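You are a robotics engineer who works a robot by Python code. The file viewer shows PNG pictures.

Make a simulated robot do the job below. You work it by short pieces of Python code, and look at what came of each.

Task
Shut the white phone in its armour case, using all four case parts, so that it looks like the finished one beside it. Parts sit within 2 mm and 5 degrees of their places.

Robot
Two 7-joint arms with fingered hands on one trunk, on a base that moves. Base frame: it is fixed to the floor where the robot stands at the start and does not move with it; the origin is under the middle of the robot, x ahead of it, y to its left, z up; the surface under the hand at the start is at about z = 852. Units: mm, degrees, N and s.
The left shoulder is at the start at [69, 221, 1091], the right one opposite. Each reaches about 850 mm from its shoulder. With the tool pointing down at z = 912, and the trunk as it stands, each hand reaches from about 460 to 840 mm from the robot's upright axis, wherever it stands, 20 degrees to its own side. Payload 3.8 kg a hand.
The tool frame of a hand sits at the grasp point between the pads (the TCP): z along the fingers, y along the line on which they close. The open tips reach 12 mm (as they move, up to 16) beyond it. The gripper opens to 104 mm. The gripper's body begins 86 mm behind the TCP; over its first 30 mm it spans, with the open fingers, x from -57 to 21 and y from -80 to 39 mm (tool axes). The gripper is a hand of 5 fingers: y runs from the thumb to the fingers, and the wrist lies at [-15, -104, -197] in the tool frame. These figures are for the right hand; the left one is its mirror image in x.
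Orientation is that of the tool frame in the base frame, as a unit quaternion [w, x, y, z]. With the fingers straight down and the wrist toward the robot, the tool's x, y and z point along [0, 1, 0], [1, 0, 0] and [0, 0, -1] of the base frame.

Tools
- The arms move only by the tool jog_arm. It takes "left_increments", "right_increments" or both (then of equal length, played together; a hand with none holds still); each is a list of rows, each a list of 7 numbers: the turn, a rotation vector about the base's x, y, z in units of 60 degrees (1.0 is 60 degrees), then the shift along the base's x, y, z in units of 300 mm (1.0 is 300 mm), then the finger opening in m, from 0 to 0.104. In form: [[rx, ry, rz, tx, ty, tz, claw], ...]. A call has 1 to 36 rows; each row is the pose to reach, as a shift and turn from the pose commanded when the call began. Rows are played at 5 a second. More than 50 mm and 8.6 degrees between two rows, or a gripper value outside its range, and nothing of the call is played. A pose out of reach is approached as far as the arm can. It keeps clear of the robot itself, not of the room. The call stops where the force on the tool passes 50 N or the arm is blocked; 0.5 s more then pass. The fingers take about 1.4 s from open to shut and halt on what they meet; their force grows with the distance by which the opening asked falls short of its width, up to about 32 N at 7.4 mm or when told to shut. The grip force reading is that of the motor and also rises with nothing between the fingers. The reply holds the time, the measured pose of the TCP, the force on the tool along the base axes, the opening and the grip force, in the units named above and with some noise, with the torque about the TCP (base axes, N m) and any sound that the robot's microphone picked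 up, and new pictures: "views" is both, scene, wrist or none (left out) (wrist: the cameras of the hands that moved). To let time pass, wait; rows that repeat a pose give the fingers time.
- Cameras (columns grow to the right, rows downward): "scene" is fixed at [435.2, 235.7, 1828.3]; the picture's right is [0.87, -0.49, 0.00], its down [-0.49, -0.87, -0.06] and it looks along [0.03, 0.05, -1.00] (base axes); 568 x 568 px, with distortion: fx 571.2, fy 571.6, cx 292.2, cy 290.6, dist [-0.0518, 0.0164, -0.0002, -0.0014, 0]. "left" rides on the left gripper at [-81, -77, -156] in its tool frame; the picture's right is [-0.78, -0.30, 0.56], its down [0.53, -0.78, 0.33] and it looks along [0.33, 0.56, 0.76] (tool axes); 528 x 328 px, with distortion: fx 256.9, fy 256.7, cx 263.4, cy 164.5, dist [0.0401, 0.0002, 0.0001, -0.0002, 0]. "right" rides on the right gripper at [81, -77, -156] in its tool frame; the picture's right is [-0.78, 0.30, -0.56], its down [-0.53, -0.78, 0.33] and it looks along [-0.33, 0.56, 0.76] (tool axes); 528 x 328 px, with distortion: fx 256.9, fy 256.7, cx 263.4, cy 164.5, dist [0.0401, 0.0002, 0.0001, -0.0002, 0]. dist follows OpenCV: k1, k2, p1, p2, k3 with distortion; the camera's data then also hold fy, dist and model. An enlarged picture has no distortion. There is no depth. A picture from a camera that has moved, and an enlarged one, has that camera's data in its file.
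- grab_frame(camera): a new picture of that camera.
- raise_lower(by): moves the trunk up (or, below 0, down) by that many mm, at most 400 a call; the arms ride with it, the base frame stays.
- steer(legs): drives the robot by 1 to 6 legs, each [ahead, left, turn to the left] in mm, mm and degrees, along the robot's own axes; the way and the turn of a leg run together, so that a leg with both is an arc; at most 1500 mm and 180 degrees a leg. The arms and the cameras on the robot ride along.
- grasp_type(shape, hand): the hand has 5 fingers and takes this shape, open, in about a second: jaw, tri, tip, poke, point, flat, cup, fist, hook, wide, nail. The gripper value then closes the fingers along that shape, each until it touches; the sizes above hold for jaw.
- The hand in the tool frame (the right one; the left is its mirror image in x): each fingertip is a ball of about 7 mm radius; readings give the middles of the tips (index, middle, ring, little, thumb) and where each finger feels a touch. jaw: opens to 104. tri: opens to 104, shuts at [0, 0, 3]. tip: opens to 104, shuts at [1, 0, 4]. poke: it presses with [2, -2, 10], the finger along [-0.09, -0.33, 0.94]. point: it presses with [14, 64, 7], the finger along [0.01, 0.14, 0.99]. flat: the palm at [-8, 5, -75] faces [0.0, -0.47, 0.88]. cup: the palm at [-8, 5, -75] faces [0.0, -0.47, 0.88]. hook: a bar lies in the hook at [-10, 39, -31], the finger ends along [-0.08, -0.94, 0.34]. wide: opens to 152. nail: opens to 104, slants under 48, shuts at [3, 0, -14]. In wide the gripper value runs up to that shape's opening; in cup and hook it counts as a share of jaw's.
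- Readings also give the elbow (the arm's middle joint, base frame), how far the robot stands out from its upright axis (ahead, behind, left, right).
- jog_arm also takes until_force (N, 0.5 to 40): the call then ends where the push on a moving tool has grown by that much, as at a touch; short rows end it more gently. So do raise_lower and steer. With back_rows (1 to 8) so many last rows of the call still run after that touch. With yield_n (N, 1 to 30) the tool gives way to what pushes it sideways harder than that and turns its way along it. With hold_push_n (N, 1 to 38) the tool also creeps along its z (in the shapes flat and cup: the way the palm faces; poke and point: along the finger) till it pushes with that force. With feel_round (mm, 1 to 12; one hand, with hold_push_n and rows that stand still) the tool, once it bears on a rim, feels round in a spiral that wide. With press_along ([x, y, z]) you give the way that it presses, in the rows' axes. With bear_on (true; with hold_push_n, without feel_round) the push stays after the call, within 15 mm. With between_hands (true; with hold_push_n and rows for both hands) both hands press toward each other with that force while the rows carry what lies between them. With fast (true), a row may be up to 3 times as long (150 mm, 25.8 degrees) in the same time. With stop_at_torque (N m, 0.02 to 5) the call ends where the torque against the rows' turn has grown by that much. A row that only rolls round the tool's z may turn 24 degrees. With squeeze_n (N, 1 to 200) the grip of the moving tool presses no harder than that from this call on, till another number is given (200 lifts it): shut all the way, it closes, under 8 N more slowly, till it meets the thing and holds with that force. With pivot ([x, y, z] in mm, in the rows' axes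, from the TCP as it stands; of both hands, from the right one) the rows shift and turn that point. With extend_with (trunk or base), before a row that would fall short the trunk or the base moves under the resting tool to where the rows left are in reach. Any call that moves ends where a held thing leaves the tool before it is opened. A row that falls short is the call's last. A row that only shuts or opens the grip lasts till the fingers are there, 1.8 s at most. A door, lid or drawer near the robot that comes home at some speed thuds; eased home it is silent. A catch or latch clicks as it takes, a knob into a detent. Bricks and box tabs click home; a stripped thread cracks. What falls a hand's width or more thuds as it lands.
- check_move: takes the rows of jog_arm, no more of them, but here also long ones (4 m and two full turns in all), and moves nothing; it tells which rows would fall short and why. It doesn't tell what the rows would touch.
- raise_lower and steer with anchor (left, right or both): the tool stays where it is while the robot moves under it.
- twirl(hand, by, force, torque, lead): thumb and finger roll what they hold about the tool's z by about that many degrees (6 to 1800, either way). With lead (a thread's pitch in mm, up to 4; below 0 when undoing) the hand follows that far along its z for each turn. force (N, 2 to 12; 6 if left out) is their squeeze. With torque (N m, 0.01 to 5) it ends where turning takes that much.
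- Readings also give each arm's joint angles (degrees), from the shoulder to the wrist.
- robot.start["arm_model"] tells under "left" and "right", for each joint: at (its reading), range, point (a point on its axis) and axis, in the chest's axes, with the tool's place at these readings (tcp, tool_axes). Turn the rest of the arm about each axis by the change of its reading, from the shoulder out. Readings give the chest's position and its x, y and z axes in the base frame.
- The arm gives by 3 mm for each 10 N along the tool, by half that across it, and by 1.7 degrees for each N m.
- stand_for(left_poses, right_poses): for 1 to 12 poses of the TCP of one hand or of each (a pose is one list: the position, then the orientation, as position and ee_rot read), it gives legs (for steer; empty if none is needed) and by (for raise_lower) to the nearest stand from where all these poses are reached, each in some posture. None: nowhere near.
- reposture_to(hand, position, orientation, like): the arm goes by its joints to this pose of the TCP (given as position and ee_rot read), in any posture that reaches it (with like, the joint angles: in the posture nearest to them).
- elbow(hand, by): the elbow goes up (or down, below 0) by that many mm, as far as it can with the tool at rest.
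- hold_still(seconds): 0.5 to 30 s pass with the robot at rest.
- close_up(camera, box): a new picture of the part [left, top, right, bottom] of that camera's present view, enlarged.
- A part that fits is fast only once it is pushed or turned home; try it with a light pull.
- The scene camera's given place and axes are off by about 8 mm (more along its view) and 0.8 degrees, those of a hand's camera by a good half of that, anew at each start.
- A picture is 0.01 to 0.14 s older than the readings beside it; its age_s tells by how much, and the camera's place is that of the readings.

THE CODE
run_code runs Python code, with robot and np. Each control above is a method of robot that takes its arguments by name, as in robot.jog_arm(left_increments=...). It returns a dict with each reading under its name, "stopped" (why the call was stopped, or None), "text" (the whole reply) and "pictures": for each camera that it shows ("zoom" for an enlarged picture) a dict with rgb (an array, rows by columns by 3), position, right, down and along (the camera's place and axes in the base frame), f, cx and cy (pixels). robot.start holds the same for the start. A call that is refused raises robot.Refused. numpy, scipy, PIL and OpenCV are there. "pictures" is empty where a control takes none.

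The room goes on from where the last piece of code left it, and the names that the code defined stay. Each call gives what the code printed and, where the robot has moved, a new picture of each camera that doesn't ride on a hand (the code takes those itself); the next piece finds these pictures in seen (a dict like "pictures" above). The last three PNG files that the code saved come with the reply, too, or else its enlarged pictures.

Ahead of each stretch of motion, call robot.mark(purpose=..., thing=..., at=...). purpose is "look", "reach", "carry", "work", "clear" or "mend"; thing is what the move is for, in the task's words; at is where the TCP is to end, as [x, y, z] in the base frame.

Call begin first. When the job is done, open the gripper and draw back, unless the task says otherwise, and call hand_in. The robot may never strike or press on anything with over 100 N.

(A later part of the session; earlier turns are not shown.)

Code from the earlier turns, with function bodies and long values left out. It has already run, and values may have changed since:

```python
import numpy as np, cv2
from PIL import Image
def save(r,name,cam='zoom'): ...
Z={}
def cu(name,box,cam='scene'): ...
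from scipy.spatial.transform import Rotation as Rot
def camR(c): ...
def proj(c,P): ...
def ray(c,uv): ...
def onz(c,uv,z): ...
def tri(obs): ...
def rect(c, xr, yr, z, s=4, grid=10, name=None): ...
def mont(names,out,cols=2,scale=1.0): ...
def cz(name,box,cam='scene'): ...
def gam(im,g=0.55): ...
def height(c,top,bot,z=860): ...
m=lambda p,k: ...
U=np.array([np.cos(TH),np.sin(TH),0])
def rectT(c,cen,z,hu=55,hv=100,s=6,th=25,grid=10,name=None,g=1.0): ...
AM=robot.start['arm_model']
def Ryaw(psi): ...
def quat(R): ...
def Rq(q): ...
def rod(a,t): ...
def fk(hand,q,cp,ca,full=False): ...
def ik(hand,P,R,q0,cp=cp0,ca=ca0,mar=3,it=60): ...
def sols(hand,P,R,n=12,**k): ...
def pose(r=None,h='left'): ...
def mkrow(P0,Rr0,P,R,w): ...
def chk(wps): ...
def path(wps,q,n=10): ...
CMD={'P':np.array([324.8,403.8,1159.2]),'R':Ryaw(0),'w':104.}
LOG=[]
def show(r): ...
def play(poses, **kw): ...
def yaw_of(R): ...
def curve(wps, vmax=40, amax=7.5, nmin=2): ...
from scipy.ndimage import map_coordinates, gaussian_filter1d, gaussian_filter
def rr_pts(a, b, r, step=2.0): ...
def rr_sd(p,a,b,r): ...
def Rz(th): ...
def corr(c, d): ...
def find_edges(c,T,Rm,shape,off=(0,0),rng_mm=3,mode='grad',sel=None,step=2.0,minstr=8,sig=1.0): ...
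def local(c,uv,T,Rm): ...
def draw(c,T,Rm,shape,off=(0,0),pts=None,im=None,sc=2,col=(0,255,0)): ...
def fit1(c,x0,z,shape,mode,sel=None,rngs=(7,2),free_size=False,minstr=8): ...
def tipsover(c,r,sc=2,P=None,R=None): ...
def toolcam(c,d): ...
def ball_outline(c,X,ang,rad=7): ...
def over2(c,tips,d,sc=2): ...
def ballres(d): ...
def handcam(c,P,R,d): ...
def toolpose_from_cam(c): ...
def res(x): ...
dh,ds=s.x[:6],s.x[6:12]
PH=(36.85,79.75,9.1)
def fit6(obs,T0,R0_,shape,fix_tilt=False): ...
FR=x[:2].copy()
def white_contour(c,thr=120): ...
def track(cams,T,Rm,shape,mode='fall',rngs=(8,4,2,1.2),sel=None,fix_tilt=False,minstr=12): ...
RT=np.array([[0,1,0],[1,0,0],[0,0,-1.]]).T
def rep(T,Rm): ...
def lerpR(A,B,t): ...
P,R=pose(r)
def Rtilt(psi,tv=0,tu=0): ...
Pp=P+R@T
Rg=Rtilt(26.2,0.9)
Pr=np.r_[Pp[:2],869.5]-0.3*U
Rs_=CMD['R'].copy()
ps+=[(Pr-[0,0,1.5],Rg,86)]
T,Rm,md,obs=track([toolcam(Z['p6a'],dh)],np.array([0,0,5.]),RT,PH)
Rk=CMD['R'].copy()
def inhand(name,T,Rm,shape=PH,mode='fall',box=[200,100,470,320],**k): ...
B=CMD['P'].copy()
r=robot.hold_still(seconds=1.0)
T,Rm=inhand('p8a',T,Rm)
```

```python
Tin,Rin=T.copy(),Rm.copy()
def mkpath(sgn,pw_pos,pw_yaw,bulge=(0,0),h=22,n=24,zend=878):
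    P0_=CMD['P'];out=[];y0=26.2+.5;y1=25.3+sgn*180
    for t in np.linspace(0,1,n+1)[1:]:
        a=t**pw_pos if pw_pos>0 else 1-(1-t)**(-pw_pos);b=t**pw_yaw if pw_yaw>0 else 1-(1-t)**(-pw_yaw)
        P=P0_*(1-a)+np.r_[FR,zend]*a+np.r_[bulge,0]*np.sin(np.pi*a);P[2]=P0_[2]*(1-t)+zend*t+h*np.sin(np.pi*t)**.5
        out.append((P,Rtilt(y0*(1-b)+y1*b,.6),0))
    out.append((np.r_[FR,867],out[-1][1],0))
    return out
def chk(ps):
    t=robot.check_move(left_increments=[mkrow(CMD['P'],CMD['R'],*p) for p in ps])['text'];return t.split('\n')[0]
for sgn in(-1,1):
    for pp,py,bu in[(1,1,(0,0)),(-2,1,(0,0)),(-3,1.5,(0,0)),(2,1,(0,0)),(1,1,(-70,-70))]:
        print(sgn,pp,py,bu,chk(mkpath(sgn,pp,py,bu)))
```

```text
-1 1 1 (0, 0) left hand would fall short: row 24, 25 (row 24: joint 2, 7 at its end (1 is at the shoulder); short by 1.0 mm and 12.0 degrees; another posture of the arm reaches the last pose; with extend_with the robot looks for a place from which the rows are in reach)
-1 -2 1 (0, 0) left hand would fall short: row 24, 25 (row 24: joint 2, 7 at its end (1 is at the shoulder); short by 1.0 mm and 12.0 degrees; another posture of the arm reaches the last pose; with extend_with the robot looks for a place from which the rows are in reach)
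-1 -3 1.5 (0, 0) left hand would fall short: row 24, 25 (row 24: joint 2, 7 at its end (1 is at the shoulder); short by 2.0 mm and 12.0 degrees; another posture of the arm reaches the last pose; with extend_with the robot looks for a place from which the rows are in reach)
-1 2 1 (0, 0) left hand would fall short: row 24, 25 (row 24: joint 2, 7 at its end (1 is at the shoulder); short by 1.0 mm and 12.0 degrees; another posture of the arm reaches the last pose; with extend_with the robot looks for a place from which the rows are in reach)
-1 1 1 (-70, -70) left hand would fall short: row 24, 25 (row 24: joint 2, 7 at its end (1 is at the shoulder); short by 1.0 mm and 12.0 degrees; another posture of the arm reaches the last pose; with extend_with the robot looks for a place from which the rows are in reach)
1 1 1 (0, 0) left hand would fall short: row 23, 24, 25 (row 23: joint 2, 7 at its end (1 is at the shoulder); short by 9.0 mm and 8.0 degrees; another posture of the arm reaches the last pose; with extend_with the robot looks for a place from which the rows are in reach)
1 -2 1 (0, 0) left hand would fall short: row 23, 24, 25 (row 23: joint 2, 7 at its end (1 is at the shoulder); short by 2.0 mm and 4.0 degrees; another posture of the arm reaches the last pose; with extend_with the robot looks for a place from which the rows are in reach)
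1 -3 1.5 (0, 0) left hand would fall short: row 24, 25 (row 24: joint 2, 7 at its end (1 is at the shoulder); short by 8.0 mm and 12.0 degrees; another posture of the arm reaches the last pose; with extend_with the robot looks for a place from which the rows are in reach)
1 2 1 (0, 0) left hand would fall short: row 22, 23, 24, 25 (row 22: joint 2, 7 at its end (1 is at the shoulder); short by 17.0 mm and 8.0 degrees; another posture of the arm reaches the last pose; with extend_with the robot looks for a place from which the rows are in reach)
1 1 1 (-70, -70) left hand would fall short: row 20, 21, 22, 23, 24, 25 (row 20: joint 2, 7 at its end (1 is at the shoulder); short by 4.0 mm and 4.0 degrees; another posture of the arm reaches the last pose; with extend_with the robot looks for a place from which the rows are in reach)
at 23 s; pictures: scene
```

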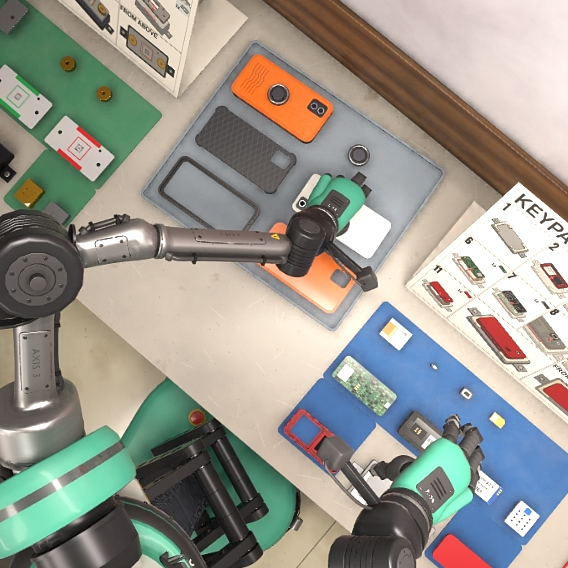

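```python
cp=np.array(r['chest position']);ca=np.array(r['chest axes']);print(cp)
def nullscan(P,R,q,cp=cp,ca=ca):
    rg=np.array(AM['left']['range']);AM['left']['range']=[[-400,400]]*7
    out=[]
    for sg in(1,-1):
        qq,_=ik('left',P,R,q,cp,ca);prev=None
        for k in range(9):
            p,_,pts,axs=fk('left',qq,cp,ca,True);out.append((pts[3][2],qq.copy()))
            J=np.vstack([np.cross(axs,p-pts).T/300,axs.T]);n=np.linalg.svd(J)[2][-1]
            if prev is None: n=n*np.sign(n[1])*sg
            elif n@prev<0:n=-n
            prev=n;qq,_=ik('left',P,R,qq+8*n,cp,ca)
    AM['left']['range']=rg.tolist()
    for z,qq in sorted(out,key=lambda a:a[0]): print(round(z),qq.round(),'ok' if np.all((qq>rg[:,0])&(qq<rg[:,1])) else '')
nullscan(np.r_[FR,868],Rtilt(-154.7,.6),[-40,118,28,71,129,-106,-160]);print()
nullscan(np.r_[FR,890],Rtilt(-125,.6),[-40,118,28,71,129,-106,-130])
```

```text
[ 2.9700e+01 -7.0000e-01  1.0991e+03]
1097 [ -72.  108.   77.   71.  111. -118. -152.] 
1104 [ -67.  109.   71.   71.  113. -117. -153.] 
1111 [ -63.  109.   65.   71.  114. -115. -153.] 
1118 [ -59.  110.   58.   71.  116. -114. -154.] ok
1125 [ -54.  111.   52.   71.  119. -112. -155.] ok
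1134 [ -51.  112.   46.   71.  121. -111. -156.] ok
1142 [ -47.  114.   40.   71.  123. -109. -157.] ok
1152 [ -43.  116.   34.   71.  126. -108. -158.] ok
1162 [ -41.  118.   28.   71.  129. -106. -160.] ok
1162 [ -41.  118.   28.   71.  129. -106. -160.] ok
1172 [ -38.  121.   22.   71.  133. -104. -161.] ok
1182 [ -36.  124.   17.   71.  136. -102. -163.] ok
1193 [ -35.  127.   11.   71.  140. -100. -165.] ok
1202 [ -34.  130.    6.   71.  144.  -98. -168.] ok
1211 [ -34.  133.    2.   71.  149.  -96. -170.] ok
1219 [ -34.  137.   -3.   71.  153.  -95. -173.] 
1225 [ -34.  141.   -7.   71.  158.  -94. -176.] 
1230 [ -35.  144.  -11.   71.  163.  -92. -179.] 

1097 [ -72.  103.   81.   70.  122. -112. -127.] 
1102 [ -67.  103.   75.   70.  123. -112. -127.] 
1107 [ -62.  104.   69.   70.  124. -111. -128.] ok
1112 [ -57.  104.   62.   70.  126. -110. -129.] ok
1118 [ -53.  105.   56.   70.  127. -109. -129.] ok
1124 [ -48.  106.   50.   70.  129. -108. -130.] ok
1131 [ -44.  107.   44.   70.  131. -107. -131.] ok
1139 [ -40.  108.   38.   70.  133. -105. -132.] ok
1148 [ -37.  110.   32.   70.  136. -104. -134.] ok
1148 [ -37.  110.   32.   70.  136. -104. -134.] ok
1157 [ -33.  112.   25.   70.  139. -103. -135.] ok
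1167 [ -31.  114.   20.   70.  142. -101. -137.] ok
1178 [ -29.  117.   14.   70.  146. -100. -139.] ok
1189 [ -28.  120.    9.   70.  150.  -98. -142.] ok
1199 [ -27.  124.    4.   70.  154.  -97. -144.] ok
1209 [ -27.  127.   -1.   70.  159.  -95. -147.] ok
1218 [ -27.  131.   -5.   70.  163.  -94. -150.] ok
1226 [ -28.  134.  -10.   70.  168.  -94. -153.]
at 23 s; pictures: none, as the robot has not moved
```

```python
P0_=CMD['P'].copy()
wp=[(P0_,26.2,0),(P0_+[-3,2,15],22,0),(P0_*.5+np.r_[FR,0]*.5+[0,0,893-P0_[2]*.5],-48,0),(np.r_[FR,888],-125,0)]
ps=[(P,Rtilt(yaw_of(R),.8),0) for P,R,w in curve(wp,vmax=25,amax=6.5)]
print(len(ps),chk(ps))
r=play(ps,views='wrist');print(r['left_elbow']);Z['L9']=r['pictures']['left'];r9=r
save(r,'a.png','left')
T,Rm=inhand('p9a',Tin,Rin)
ps=[(np.r_[FR,888-12*t],Rtilt(-125-29.7*t,.6),0) for t in np.linspace(0,1,7)[1:]]+[(np.r_[FR,867],Rtilt(-154.7,.6),0)]
print(chk(ps))
```

```text
26 every row is in reach
t 25.6 stopped stopped in row 12 (left hand): the held thing left the tool; the commanded pose is now the measured one P [525.1 406.9 893.4] yaw/pitch/roll [-31.44  -0.95  -0.52] F [-1.0, 0.3, -1.0] T [-0.01, 0.0, -0.02] w 42.4 gf 0.2
  tips [[-8.7, 27.4, 3.6], [8.9, 29.5, 3.9], [24.4, -7.5, -55.9], [36.2, -7.9, -62.1], [-0.5, -27.7, 3.0]] q [-13.9, 97.4, 20.3, 98.4, 112.7, -48.5, -27.7]
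   {"left joints allow a turn about the tool's z of": [140.0, -200.0], 'stopped in row 12 (left hand)': 'the held thing left the tool; the commanded pose is now the measured one'}
[114.5, 508.5, 1125.5]
in hand (array([-9.22,  2.05, 17.07]), array([-24.78, -34.6 ,   3.72])) 0.019
every row is in reach
at 27 s; pictures: scene, a.png, b.png
```

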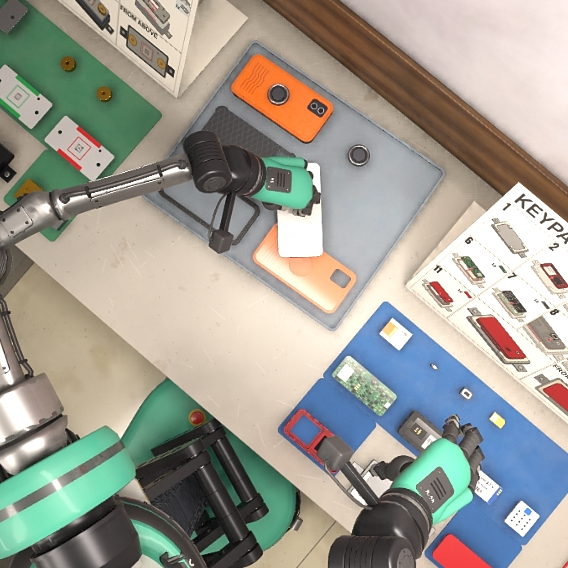

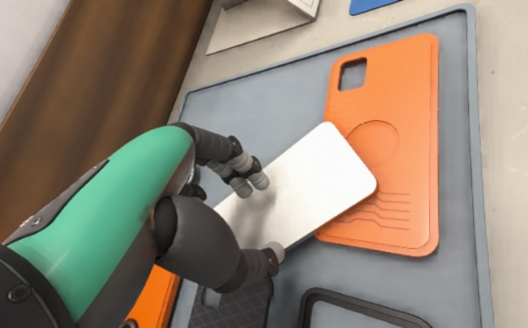

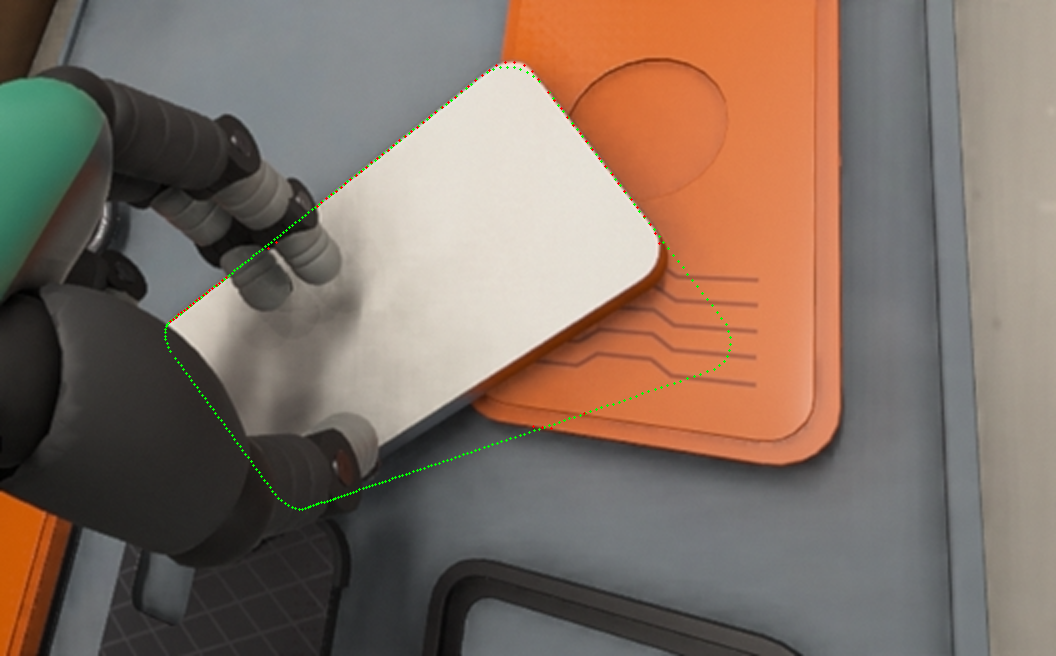

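```python
r=robot.hold_still(seconds=0.5);show(r);r10=r
cz('s10',[240,150,370,280]);cz('s10b',[140,30,460,350]);cz('h10',[190,100,400,300],'left');cz('h10b',[170,220,330,328],'left')
mont(['s10','s10b'],'a.png',2,1.3);mont(['h10','h10b'],'b.png',2,1.3)
x,e,sd=fit1(corr(Z['s10'],ds),(541,392,-31),866,PH,'fall',rngs=(14,7,3,1.5),minstr=12);print(x,len(e),sd)
Image.fromarray(draw(corr(Z['s10'],ds),np.r_[x[:2],866],Rz(x[2]),PH,pts=e,sc=1.5)).save('c.png')
```

```text
t 27.6 stopped None P [524.9 406.  891.2] yaw/pitch/roll [-31.44  -0.9   -0.68] F [0.0, 0.0, -0.5] T [0.0, -0.02, 0.0] w 0.0 gf 6.8
  tips [[-8.4, 3.8, 4.4], [9.1, 5.3, 4.0], [24.4, -7.5, -55.9], [36.2, -7.9, -62.1], [-0.3, -4.9, 3.1]] q [-13.9, 97.4, 20.3, 98.4, 112.6, -48.4, -27.7]
   {'left_mean force': [-0.03, -0.32, 0.11]}
[536.11579382 398.462519   -27.44346883  36.91087793  79.74746218
   9.10034028] 162 0.08529574321202281
at 28 s; pictures: scene, a.png, b.png, c.png
```

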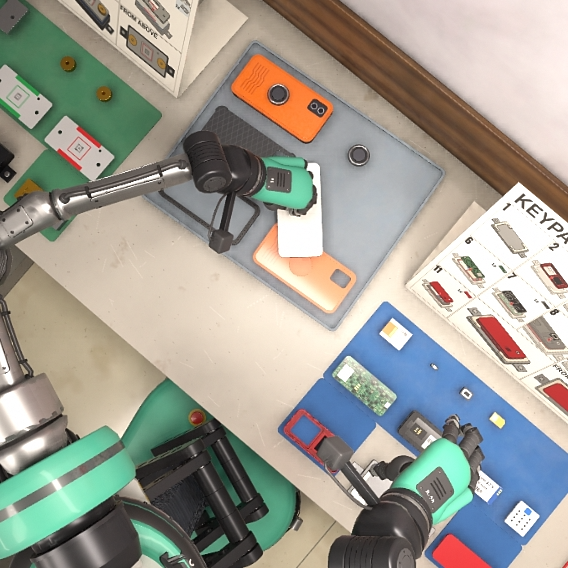

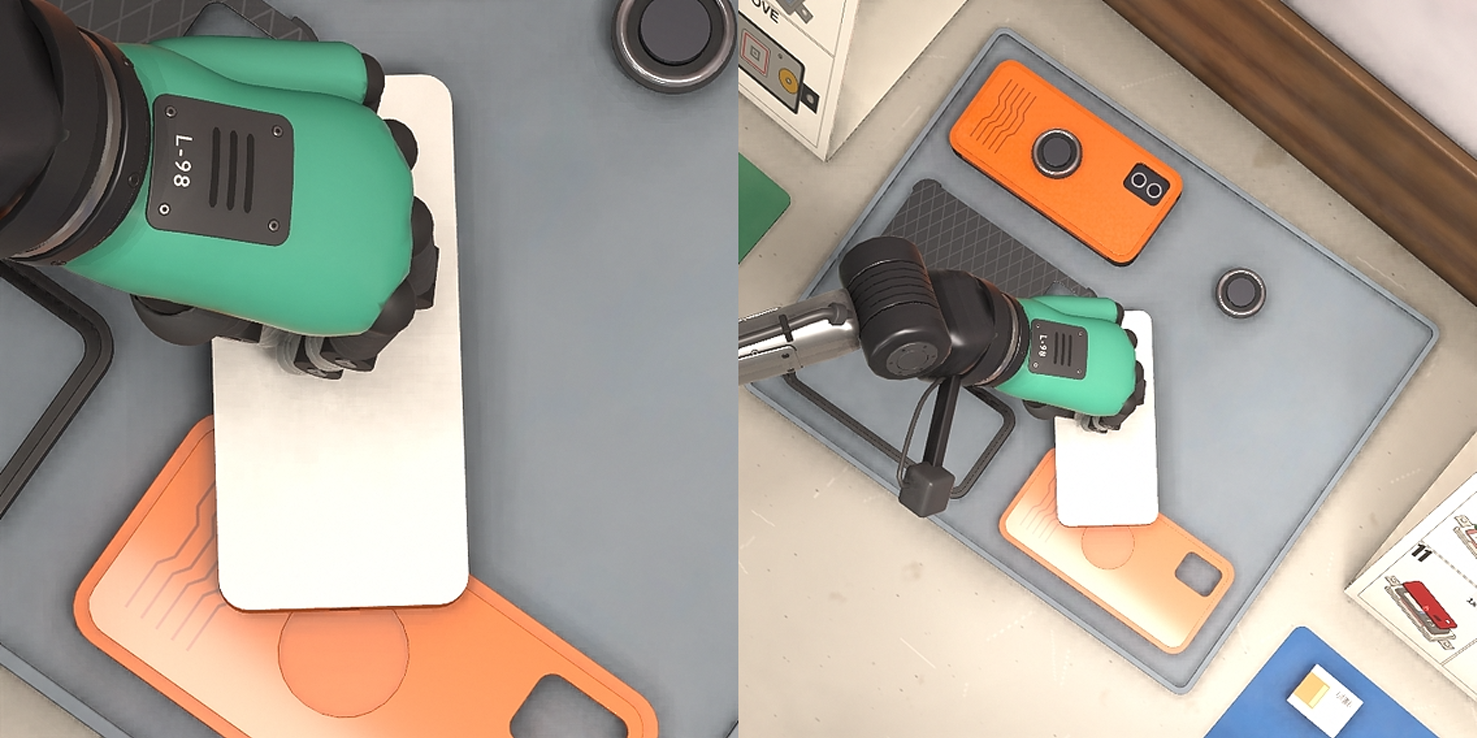

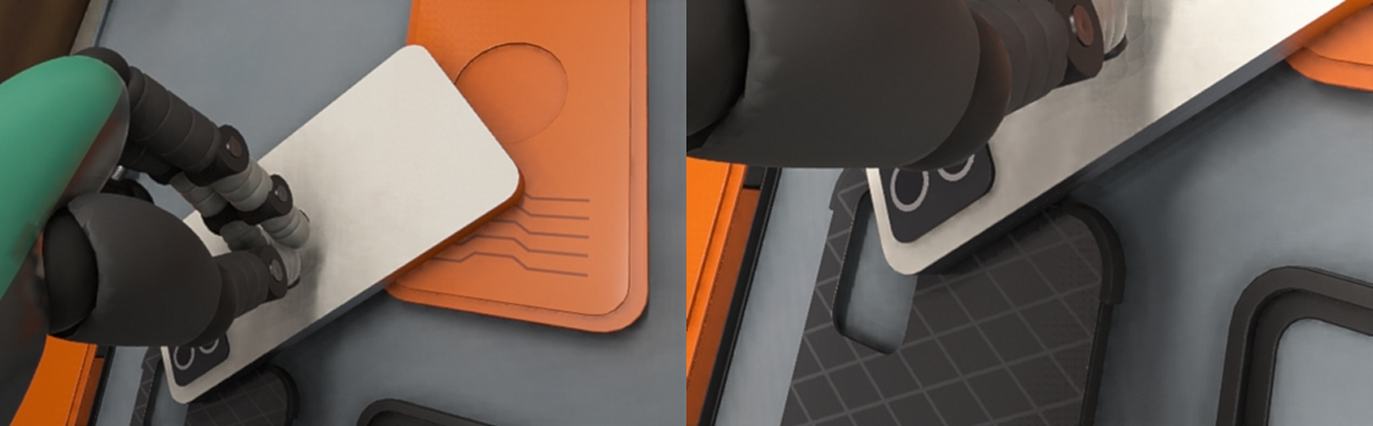

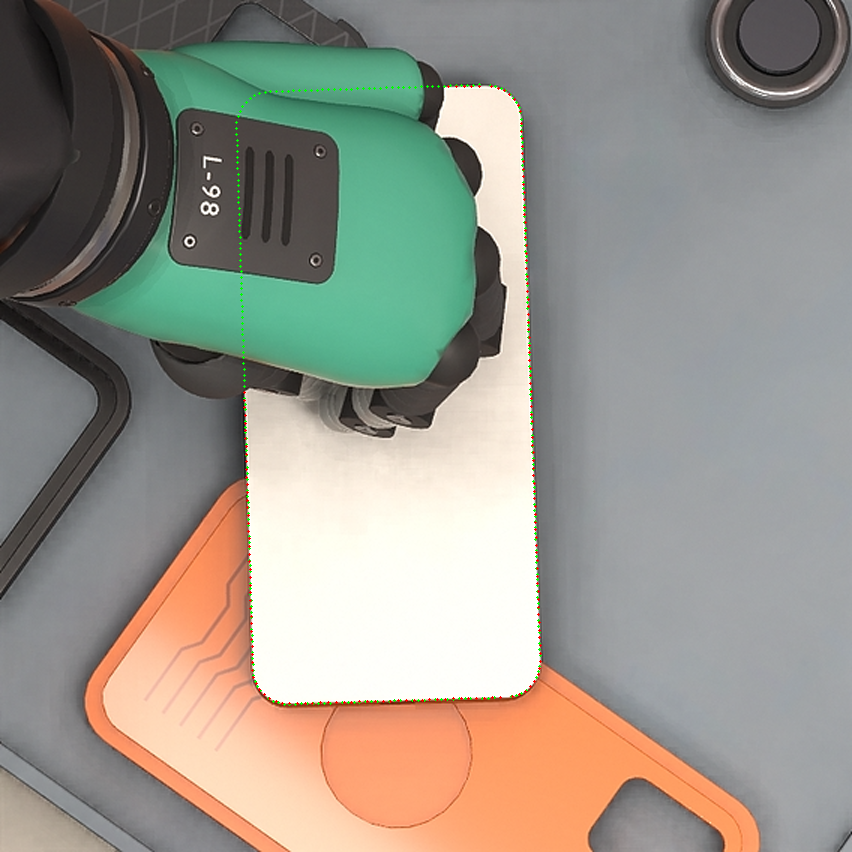

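```python
P,R=pose(r10)
Tw=np.r_[x[:2],870.]+[1.5,1,0]
T,Rm,md,obs=track([toolcam(Z[n],dh) for n in('h10','h10b')],(Tw-P)@R,R.T@Rz(x[2]),PH,rngs=(6,3,1.5),minstr=15);print(rep(T,Rm),md)
print(P+R@T,Rot.from_matrix(R@Rm).as_euler('xyz',degrees=True))
Image.fromarray(np.vstack([draw(c,T,Rm,PH,pts=e) for c,e in obs])).save('b.png')
Pc,Rc=toolpose_from_cam(Z['h10']);print(Pc,Pc+Rc@T)
Ts,Rs_,md,_=track([corr(Z['s10'],ds)],np.r_[x[:2],870.],Rz(x[2]),PH,rngs=(3,1.5));print(Ts,Rot.from_matrix(Rs_).as_euler('xyz',degrees=True))
```

```text
(array([-0.8 , 15.07, 22.33]), array([-1.08,  2.04,  4.08])) 0.044288872081892805
[537.68716999 397.1991072  869.16993113] [ -1.25961126   0.9294388  -27.35588576]
[524.13802126 405.41721003 891.14851248] [536.93864533 396.65897521 869.10981062]
[535.97431339 398.17224383 867.8111991 ] [ -0.90830051   0.89562286 -27.49041706]
at 28 s; pictures: b.png
```

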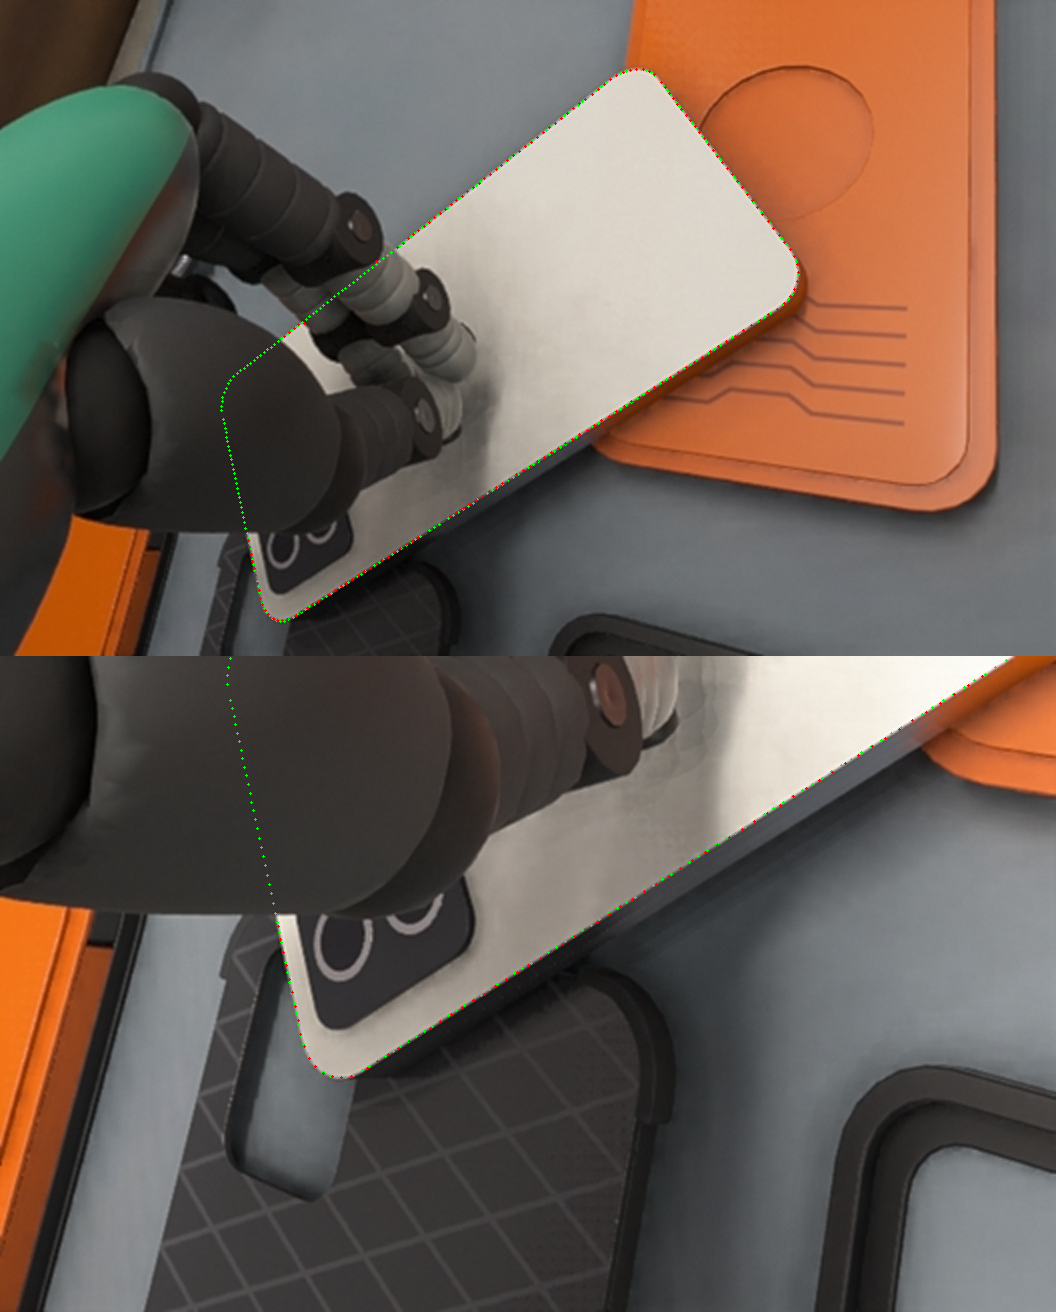

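```python
robot.mark(purpose='mend',thing='white phone: pick it up again at mid height',at=[538,397,870])
P,R=pose(r10);CMD['P'],CMD['R']=P.copy(),R.copy()
Tw,Rw=P+R@T,R@Rm
def tool_for(Tw,Rw,Tin,ang):
    Rin=RT@Rot.from_euler('xyz',ang,degrees=True).as_matrix();Rt=Rw@Rin.T;return Tw-Rt@np.array(Tin),Rt
Pg,Rg=tool_for(Tw,Rw,(0,-.8,.8),(0,1.1,.3))
ps=[]
for t,z in[(.1,0),(.3,0),(.55,0),(.8,0),(.95,-.5),(1,-2),(1,-7),(1,-13),(1,-18),(1,None)]:
    Pk=P*(1-t)+Pg*t;Pk[2]=Pg[2]+.3 if z is None else P[2]+z
    ps.append((Pk,lerpR(R,Rg,t),88))
ps=ps[:5]+[ps[4]]+ps[5:]
print(Pg)
r=play(ps,views='none')
T,Rm=inhand('p11',np.array([0,-.8,1.]),RT@Rot.from_euler('xyz',(0,1.1,.3),degrees=True).as_matrix())
```

```text
[538.40188637 396.84479305 869.97220413]
t 30.2 stopped None P [538.2 398.4 872.9] yaw/pitch/roll [-27.74   0.25  -1.36] F [-0.3, 0.3, 0.4] T [0.02, -0.01, -0.02] w 88.9 gf 0.0
  tips [[-8.5, 51.0, 4.0], [8.2, 51.2, 3.6], [24.8, -6.3, -54.1], [36.2, -7.9, -62.1], [0.0, -51.6, 2.5]] q [-21.3, 103.7, 20.9, 97.0, 116.2, -40.8, -24.3]
   {"left joints allow a turn about the tool's z of": [140.0, -190.0]}
in hand (array([ 0.1 , -0.74,  0.74]), array([0.1 , 1.45, 0.42])) 0.023
at 30 s; pictures: scene, b.png
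```

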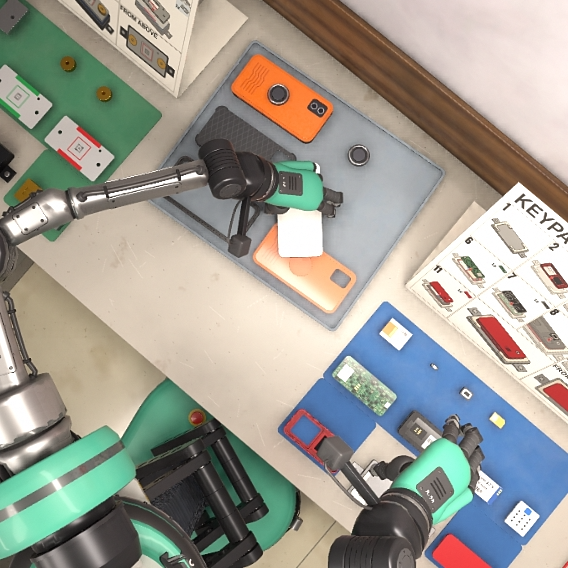

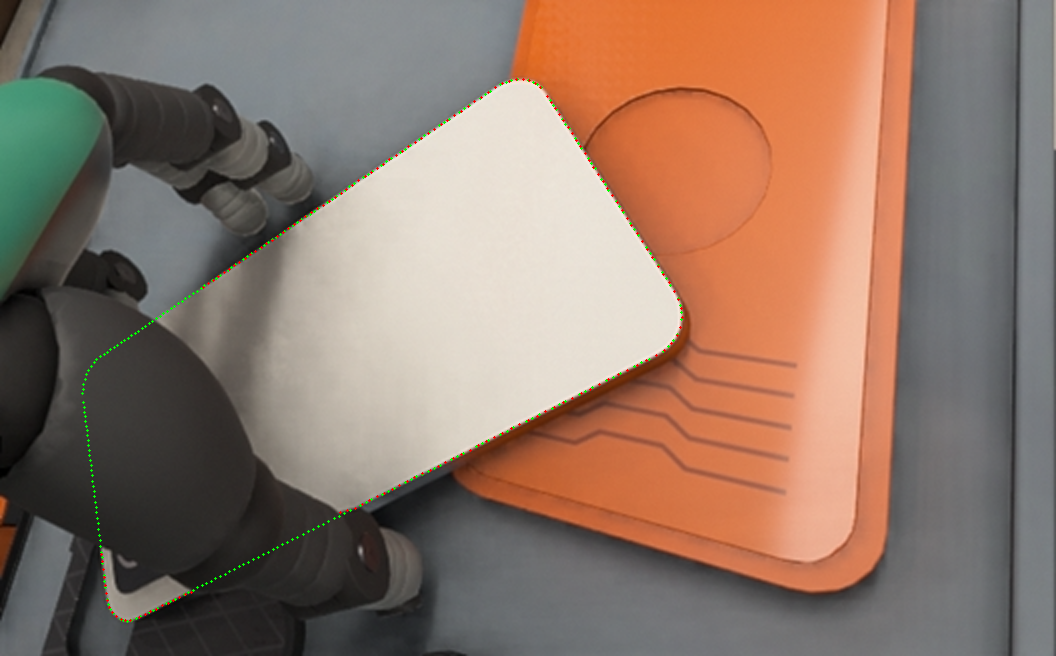

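```python
def FK(r): return fk('left',r['left_joint angles'],np.array(r['chest position']),r['chest axes'])
for k in LOG+[r10]: print(k['clock'],np.array(k['left_position']),FK(k)[0].round(1))
B=CMD['P'].copy();Rk=CMD['R'].copy()
r=play([(B,Rk,0),(B,Rk,0)],squeeze_n=10,views='none')
T,Rm=inhand('p12',T,Rm)
robot.mark(purpose='carry',thing='white phone into the front frame',at=[float(FR[0]),float(FR[1]),869])
r=play([(B+[0,0,z],Rk,0) for z in(1.5,4,8,12,14)],views='none')
T,Rm=inhand('p13',T,Rm)
```

```text
4.5 [598.8 357.3 944.2] [597.2 356.9 944.2]
6.4 [594.6 357.8 878. ] [593.9 357.  877.6]
9.2 [596.1 357.4 866.6] [594.6 355.7 866.7]
11.1 [595.9 357.5 867. ] [595.  356.3 866.7]
12.9 [597.7 356.5 903. ] [596.5 355.9 901.7]
15.5 [599.5 359.1 869.3] [600.  358.8 869.6]
18.3 [596.1 356.6 866.5] [595.8 354.8 866.9]
20.7 [596.1 354.9 865.8] [595.1 354.2 866.1]
21.9 [596.8 356.6 870.1] [595.9 354.7 870.9]
25.6 [525.1 406.9 893.4] [524.3 405.2 892.7]
30.2 [538.2 398.4 872.9] [538.4 396.8 871.7]
27.6 [524.9 406.  891.2] [524.6 405.9 892.6]
t 31.8 stopped None P [538.  398.6 872.7] yaw/pitch/roll [-27.74   0.25  -1.36] F [0.4, 0.5, 0.2] T [0.0, -0.02, -0.05] w 68.9 gf 10.0
  tips [[-9.2, 40.1, 3.6], [9.4, 39.9, 3.4], [25.0, -7.2, -57.9], [36.2, -8.8, -63.8], [0.0, -44.6, 2.9]] q [-21.3, 103.6, 20.9, 97.0, 116.2, -40.8, -24.3]
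   {'left_mean force': [0.14, -0.1, -0.07], 'left_touch': [[-8.6, 34.5, 4.1], [9.5, 34.4, 3.4], None, None, [-0.1, -38.8, 2.6]], "left joints allow a turn about the tool's z of": [140.0, -190.0]}
in hand (array([ 0.21, -1.09,  0.41]), array([0.01, 1.5 , 0.39])) 0.019
t 33.2 stopped None P [538.4 397.6 886.6] yaw/pitch/roll [-27.74   0.25  -1.36] F [-0.5, -0.1, -1.5] T [0.02, 0.01, -0.01] w 68.8 gf 10.0
  tips [[-9.5, 38.9, 4.1], [9.4, 39.9, 3.4], [24.2, -5.1, -64.4], [37.1, -6.1, -70.6], [0.4, -45.0, 3.5]] q [-19.0, 103.3, 21.0, 97.3, 115.6, -43.1, -23.3]
   {'left_touch': [[-8.9, 34.6, 4.6], [8.7, 34.8, 3.4], None, None, [-0.9, -38.8, 3.3]], "left joints allow a turn about the tool's z of": [140.0, -190.0]}
in hand (array([-0.02, -1.55,  0.61]), array([0.84, 1.5 , 0.38])) 0.017
at 33 s; pictures: scene, b.png
```

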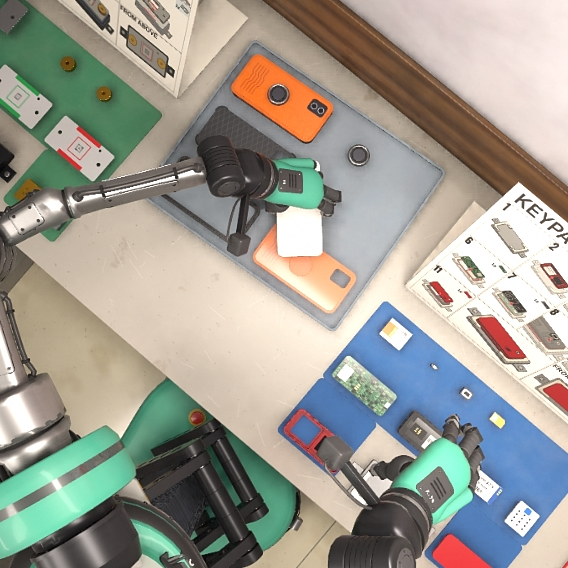

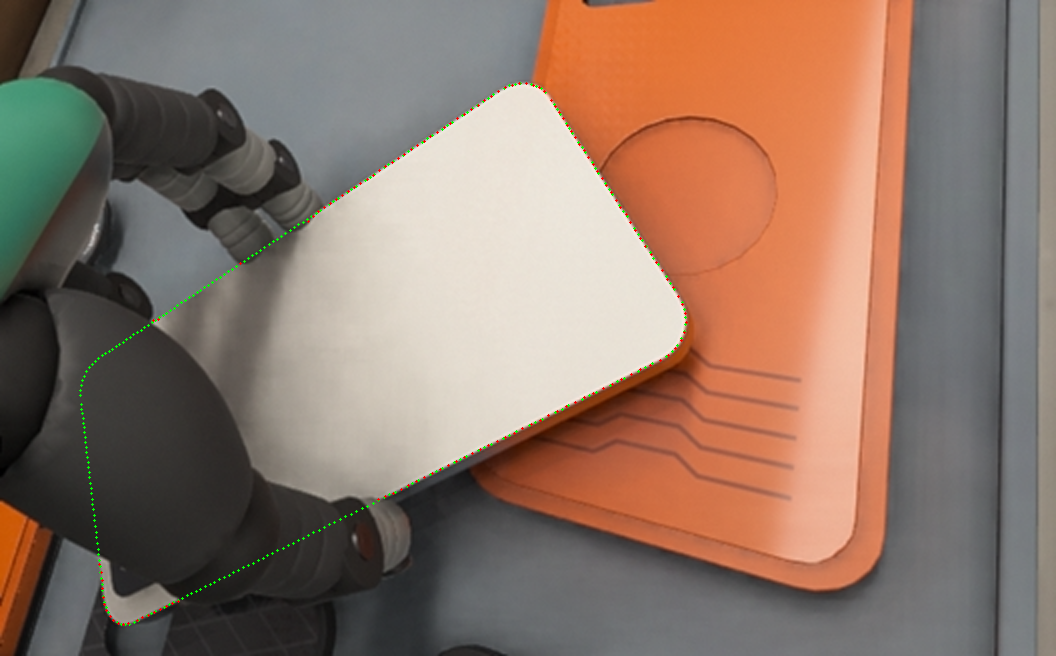

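```python
Tin,Rin=T.copy(),Rm.copy()
Pn,Rn=FK(r);off=CMD['P']-Pn;print(off)
def carry(wps,Tin,Rin,R_start,**k):
    # wps: (part top centre, part yaw); blends from the present tool orientation
    cs=curve([(p,y,0) for p,y in wps],**k);out=[]
    dR=R_start@(Rz(wps[0][1])@Rin.T).T; dRl=(Rz(wps[0][1])@Rin.T).T@R_start
    for i,(P,R,w) in enumerate(cs):
        t=min(1,(i+1)/min(6,len(cs)));Rt=Rz(yaw_of(R))@Rin.T@lerpR(dRl,np.eye(3),t);out.append((P-Rt@Tin,Rt,0))
    return out
C0=CMD['P']+CMD['R']@Tin;y0=Rot.from_matrix(CMD['R']@Rin).as_euler('xyz',degrees=True)[2]
Cf=np.r_[FR+[.7,.3],874.5]+off
ps=carry([(C0,y0),(C0*.45+Cf*.55+[0,0,4],-92),(Cf+[3,-2,6],-145),(Cf,-154.7)],Tin,Rin,CMD['R'],vmax=18,amax=5)
print(len(ps),chk(ps));print(np.array([p[0] for p in ps])[::4].round())
```

```text
[ 0.42734571  0.5590095  -1.51489891]
28 every row is in reach
[[536. 398. 884.]
 [516. 413. 884.]
 [494. 428. 883.]
 [473. 444. 883.]
 [451. 460. 882.]
 [428. 477. 881.]
 [413. 488. 879.]]
at 33 s; pictures: scene
```

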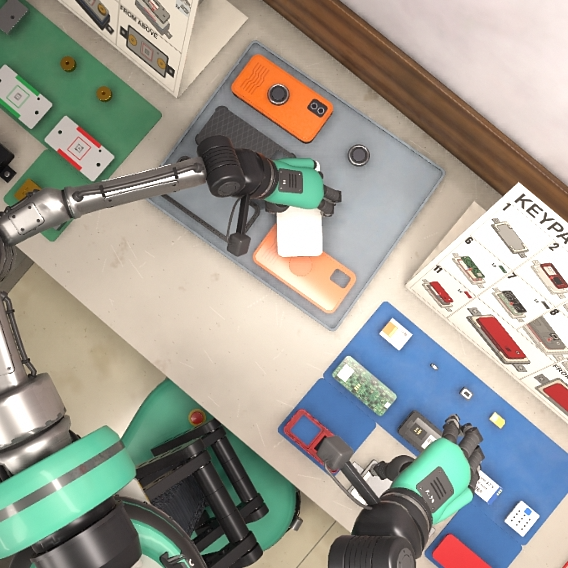

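```python
r=play(ps,views='wrist');Z['L14']=r['pictures']['left'];print(FK(r)[0],r['left_elbow'])
T,Rm=inhand('p14',Tin,Rin)
cz('s14',[153,143,273,263]);save(r,'a.png','left');Image.fromarray(Z['s14']['rgb']).save('c.png')
```

```text
t 39.1 stopped None P [411.2 490.  874.4] yaw/pitch/roll [-154.99    1.84   -0.32] F [-0.2, -0.4, -2.4] T [0.0, -0.01, 0.02] w 68.8 gf 9.7
  tips [[-9.5, 38.9, 4.1], [8.7, 38.7, 4.3], [24.2, -5.1, -64.4], [37.1, -6.1, -70.6], [0.4, -45.0, 3.5]] q [-43.4, 116.6, 33.9, 70.6, 126.4, -109.4, -158.2]
   {'left_touch': [[-8.9, 34.7, 4.4], [9.8, 34.8, 3.9], None, None, [0.9, -39.6, 2.7]], "left joints allow a turn about the tool's z of": [20.0, -340.0]}
[409.81537545 490.28499783 875.48420809] [203.0, 474.5, 1154.3]
in hand (array([-0.09, -1.6 ,  0.79]), array([1.  , 1.5 , 0.42])) 0.03
at 39 s; pictures: scene, b.png, a.png, c.png
```

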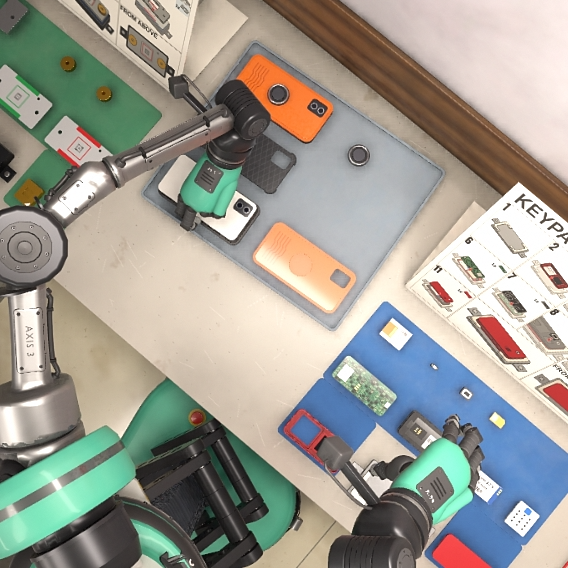

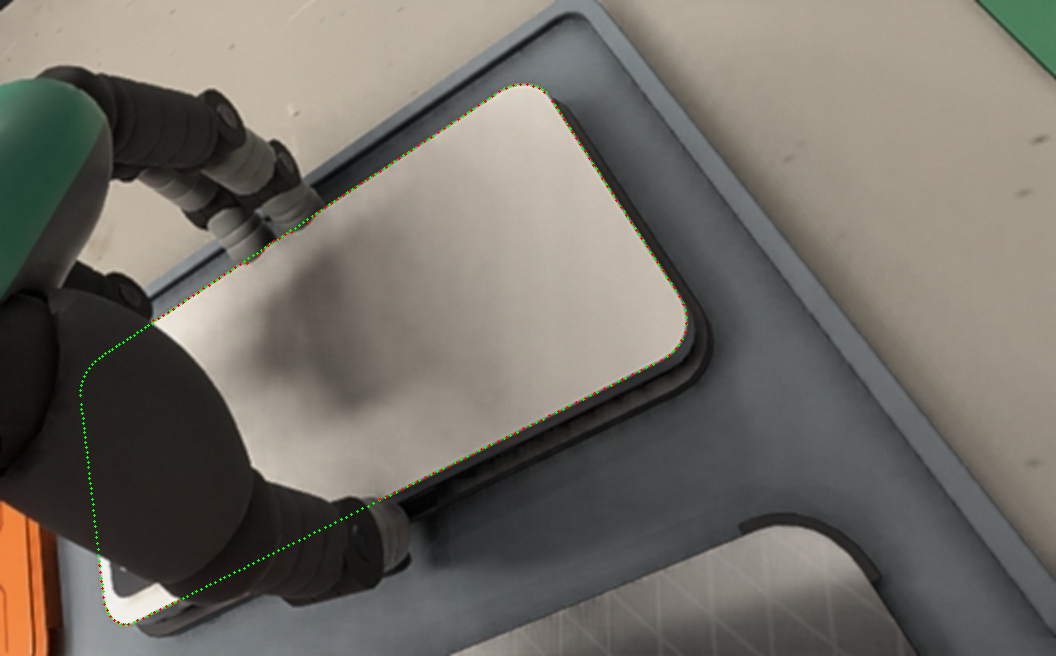

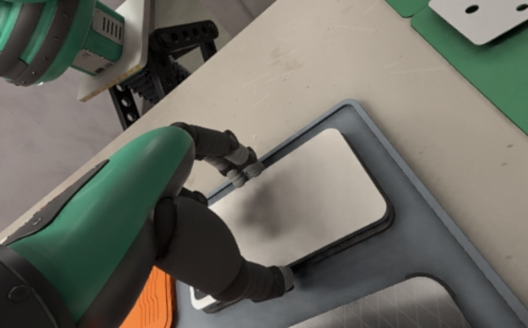

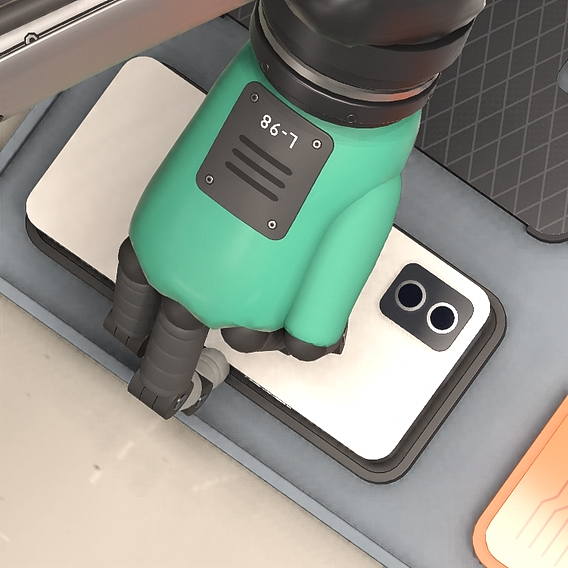

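```python
cz('q1',[330,175,418,250],'left');cz('q2',[180,270,268,325],'left');cz('q3',[300,118,390,190],'left');cz('q4',[280,215,380,280],'left')
mont(['q1','q2','q3','q4'],'a.png',2,1.3)
Image.fromarray(gam(np.array(Image.open('a.png')),0.6)).save('a.png')
ZM=853.9
c=corr(Z['frame2'],ds)
def prof(c,T,Rm,p0,n,tan,L=(-12,4),w=10):
    ts=np.arange(L[0],L[1],.05);ws=np.linspace(-w,w,41)
    P=T+(np.r_[p0,0]+ts[:,None,None]*np.r_[n,0]+ws[None,:,None]*np.r_[tan,0])@Rm.T;uv=proj(c,P)
    return ts,map_coordinates(c['rgb'].mean(2),[uv[...,1],uv[...,0]],order=3).mean(1)
import matplotlib;matplotlib.use('Agg')
import matplotlib.pyplot as plt
fig,ax=plt.subplots(2,2,figsize=(13,8))
for a,(p0,n,tan) in zip(ax.ravel(),[((41,0),(1,0),(0,1)),((-41,0),(-1,0),(0,1)),((0,84),(0,1),(1,0)),((18,-84),(0,-1),(1,0))]):
    for nm,d in(('frame2',ds),('Lframe',dh)):
        ts,g=prof(corr(Z[nm],d),np.r_[FR if nm=='Lframe' else (411.02,489.24),ZM+4],Rz(25.32),p0,n,tan);a.plot(ts+np.dot(p0,n),g,label=nm)
    a.set_title(str(n));a.grid();a.legend()
plt.savefig('b.png')
```

```text
Traceback (most recent call last):
  File "code39", line 11, in <module>
    import matplotlib;matplotlib.use('Agg')
    ^^^^^^^^^^^^^^^^^
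ModuleNotFoundError: No module named 'matplotlib'
at 39 s; pictures: a.png
```

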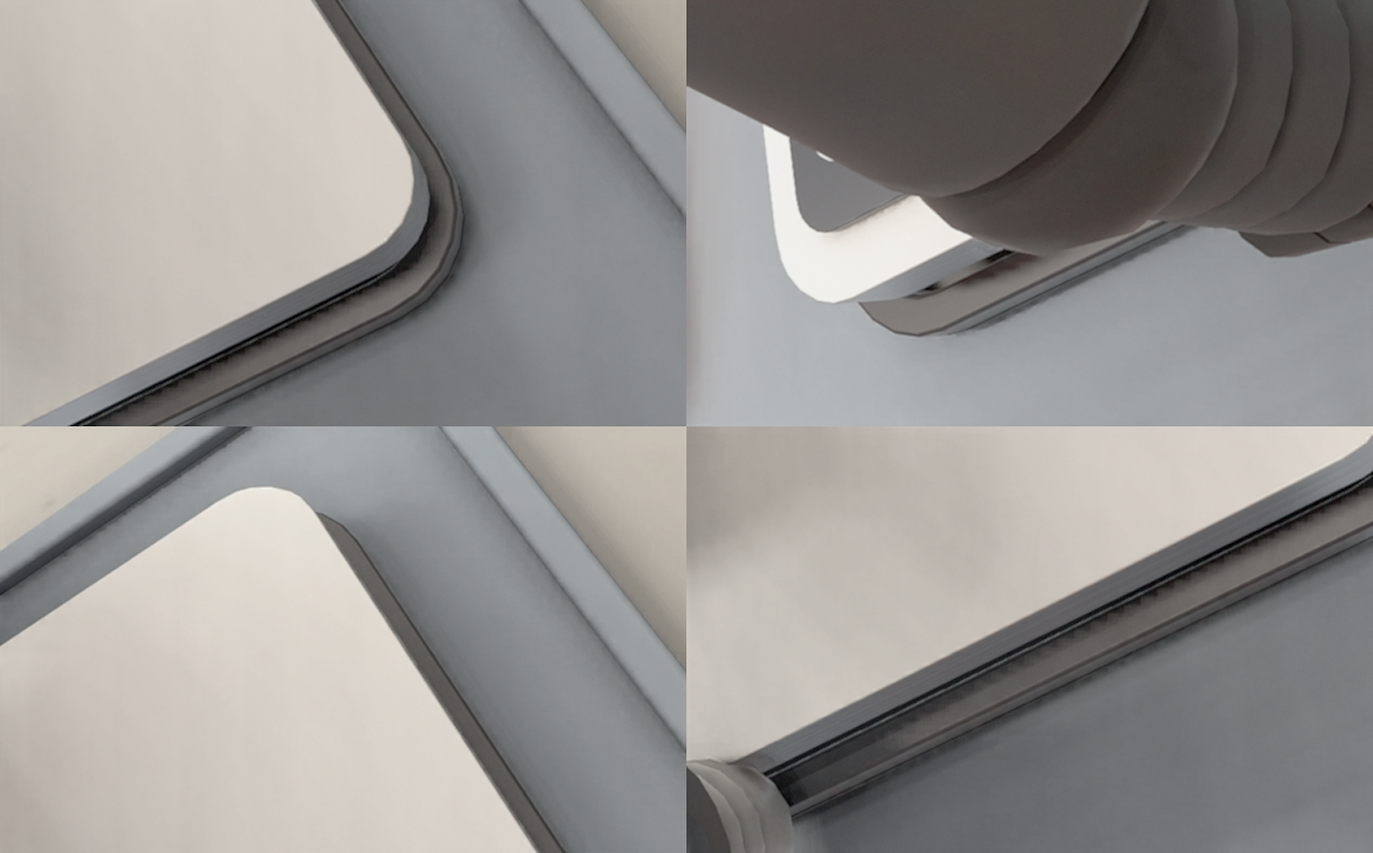

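```python
def plot(curves,name,W=650,H=300):
    ims=[]
    for title,cs in curves:
        im=np.full((H,W,3),255,np.uint8);x0,x1=cs[0][0].min(),cs[0][0].max()
        for x in range(int(np.ceil(x0)),int(x1)+1):
            X=int((x-x0)/(x1-x0)*W);cv2.line(im,(X,0),(X,H),(220,220,220),1);cv2.putText(im,str(x),(X,H-3),0,.4,(0,0,0),1)
        for (x,y),col in zip(cs,[(255,0,0),(0,0,255),(0,150,0)]):
            cv2.polylines(im,[np.c_[(x-x0)/(x1-x0)*W,H-y/256*H].astype(np.int32)],False,col,1)
        cv2.putText(im,title,(5,15),0,.5,(0,0,0),1);ims.append(im)
    Image.fromarray(np.vstack([np.hstack(ims[i:i+2]) for i in range(0,len(ims),2)])).save(name)
cs=[]
for (p0,n,tan) in [((41,0),(1,0),(0,1)),((-41,0),(-1,0),(0,1)),((0,84),(0,1),(1,0)),((18,-84),(0,-1),(1,0))]:
    L=[]
    for nm,d in(('frame2',ds),('Lframe',dh)):
        ts,g=prof(corr(Z[nm],d),np.r_[FR if nm=='Lframe' else (411.02,489.24),ZM+4],Rz(25.32),p0,n,tan,w=8);L.append((ts+np.dot(p0,n),g))
    cs.append((str(n),L))
plot(cs,'a.png');print(FR)
```

```text
[410.81994104 489.75896563]
at 39 s; pictures: a.png
```

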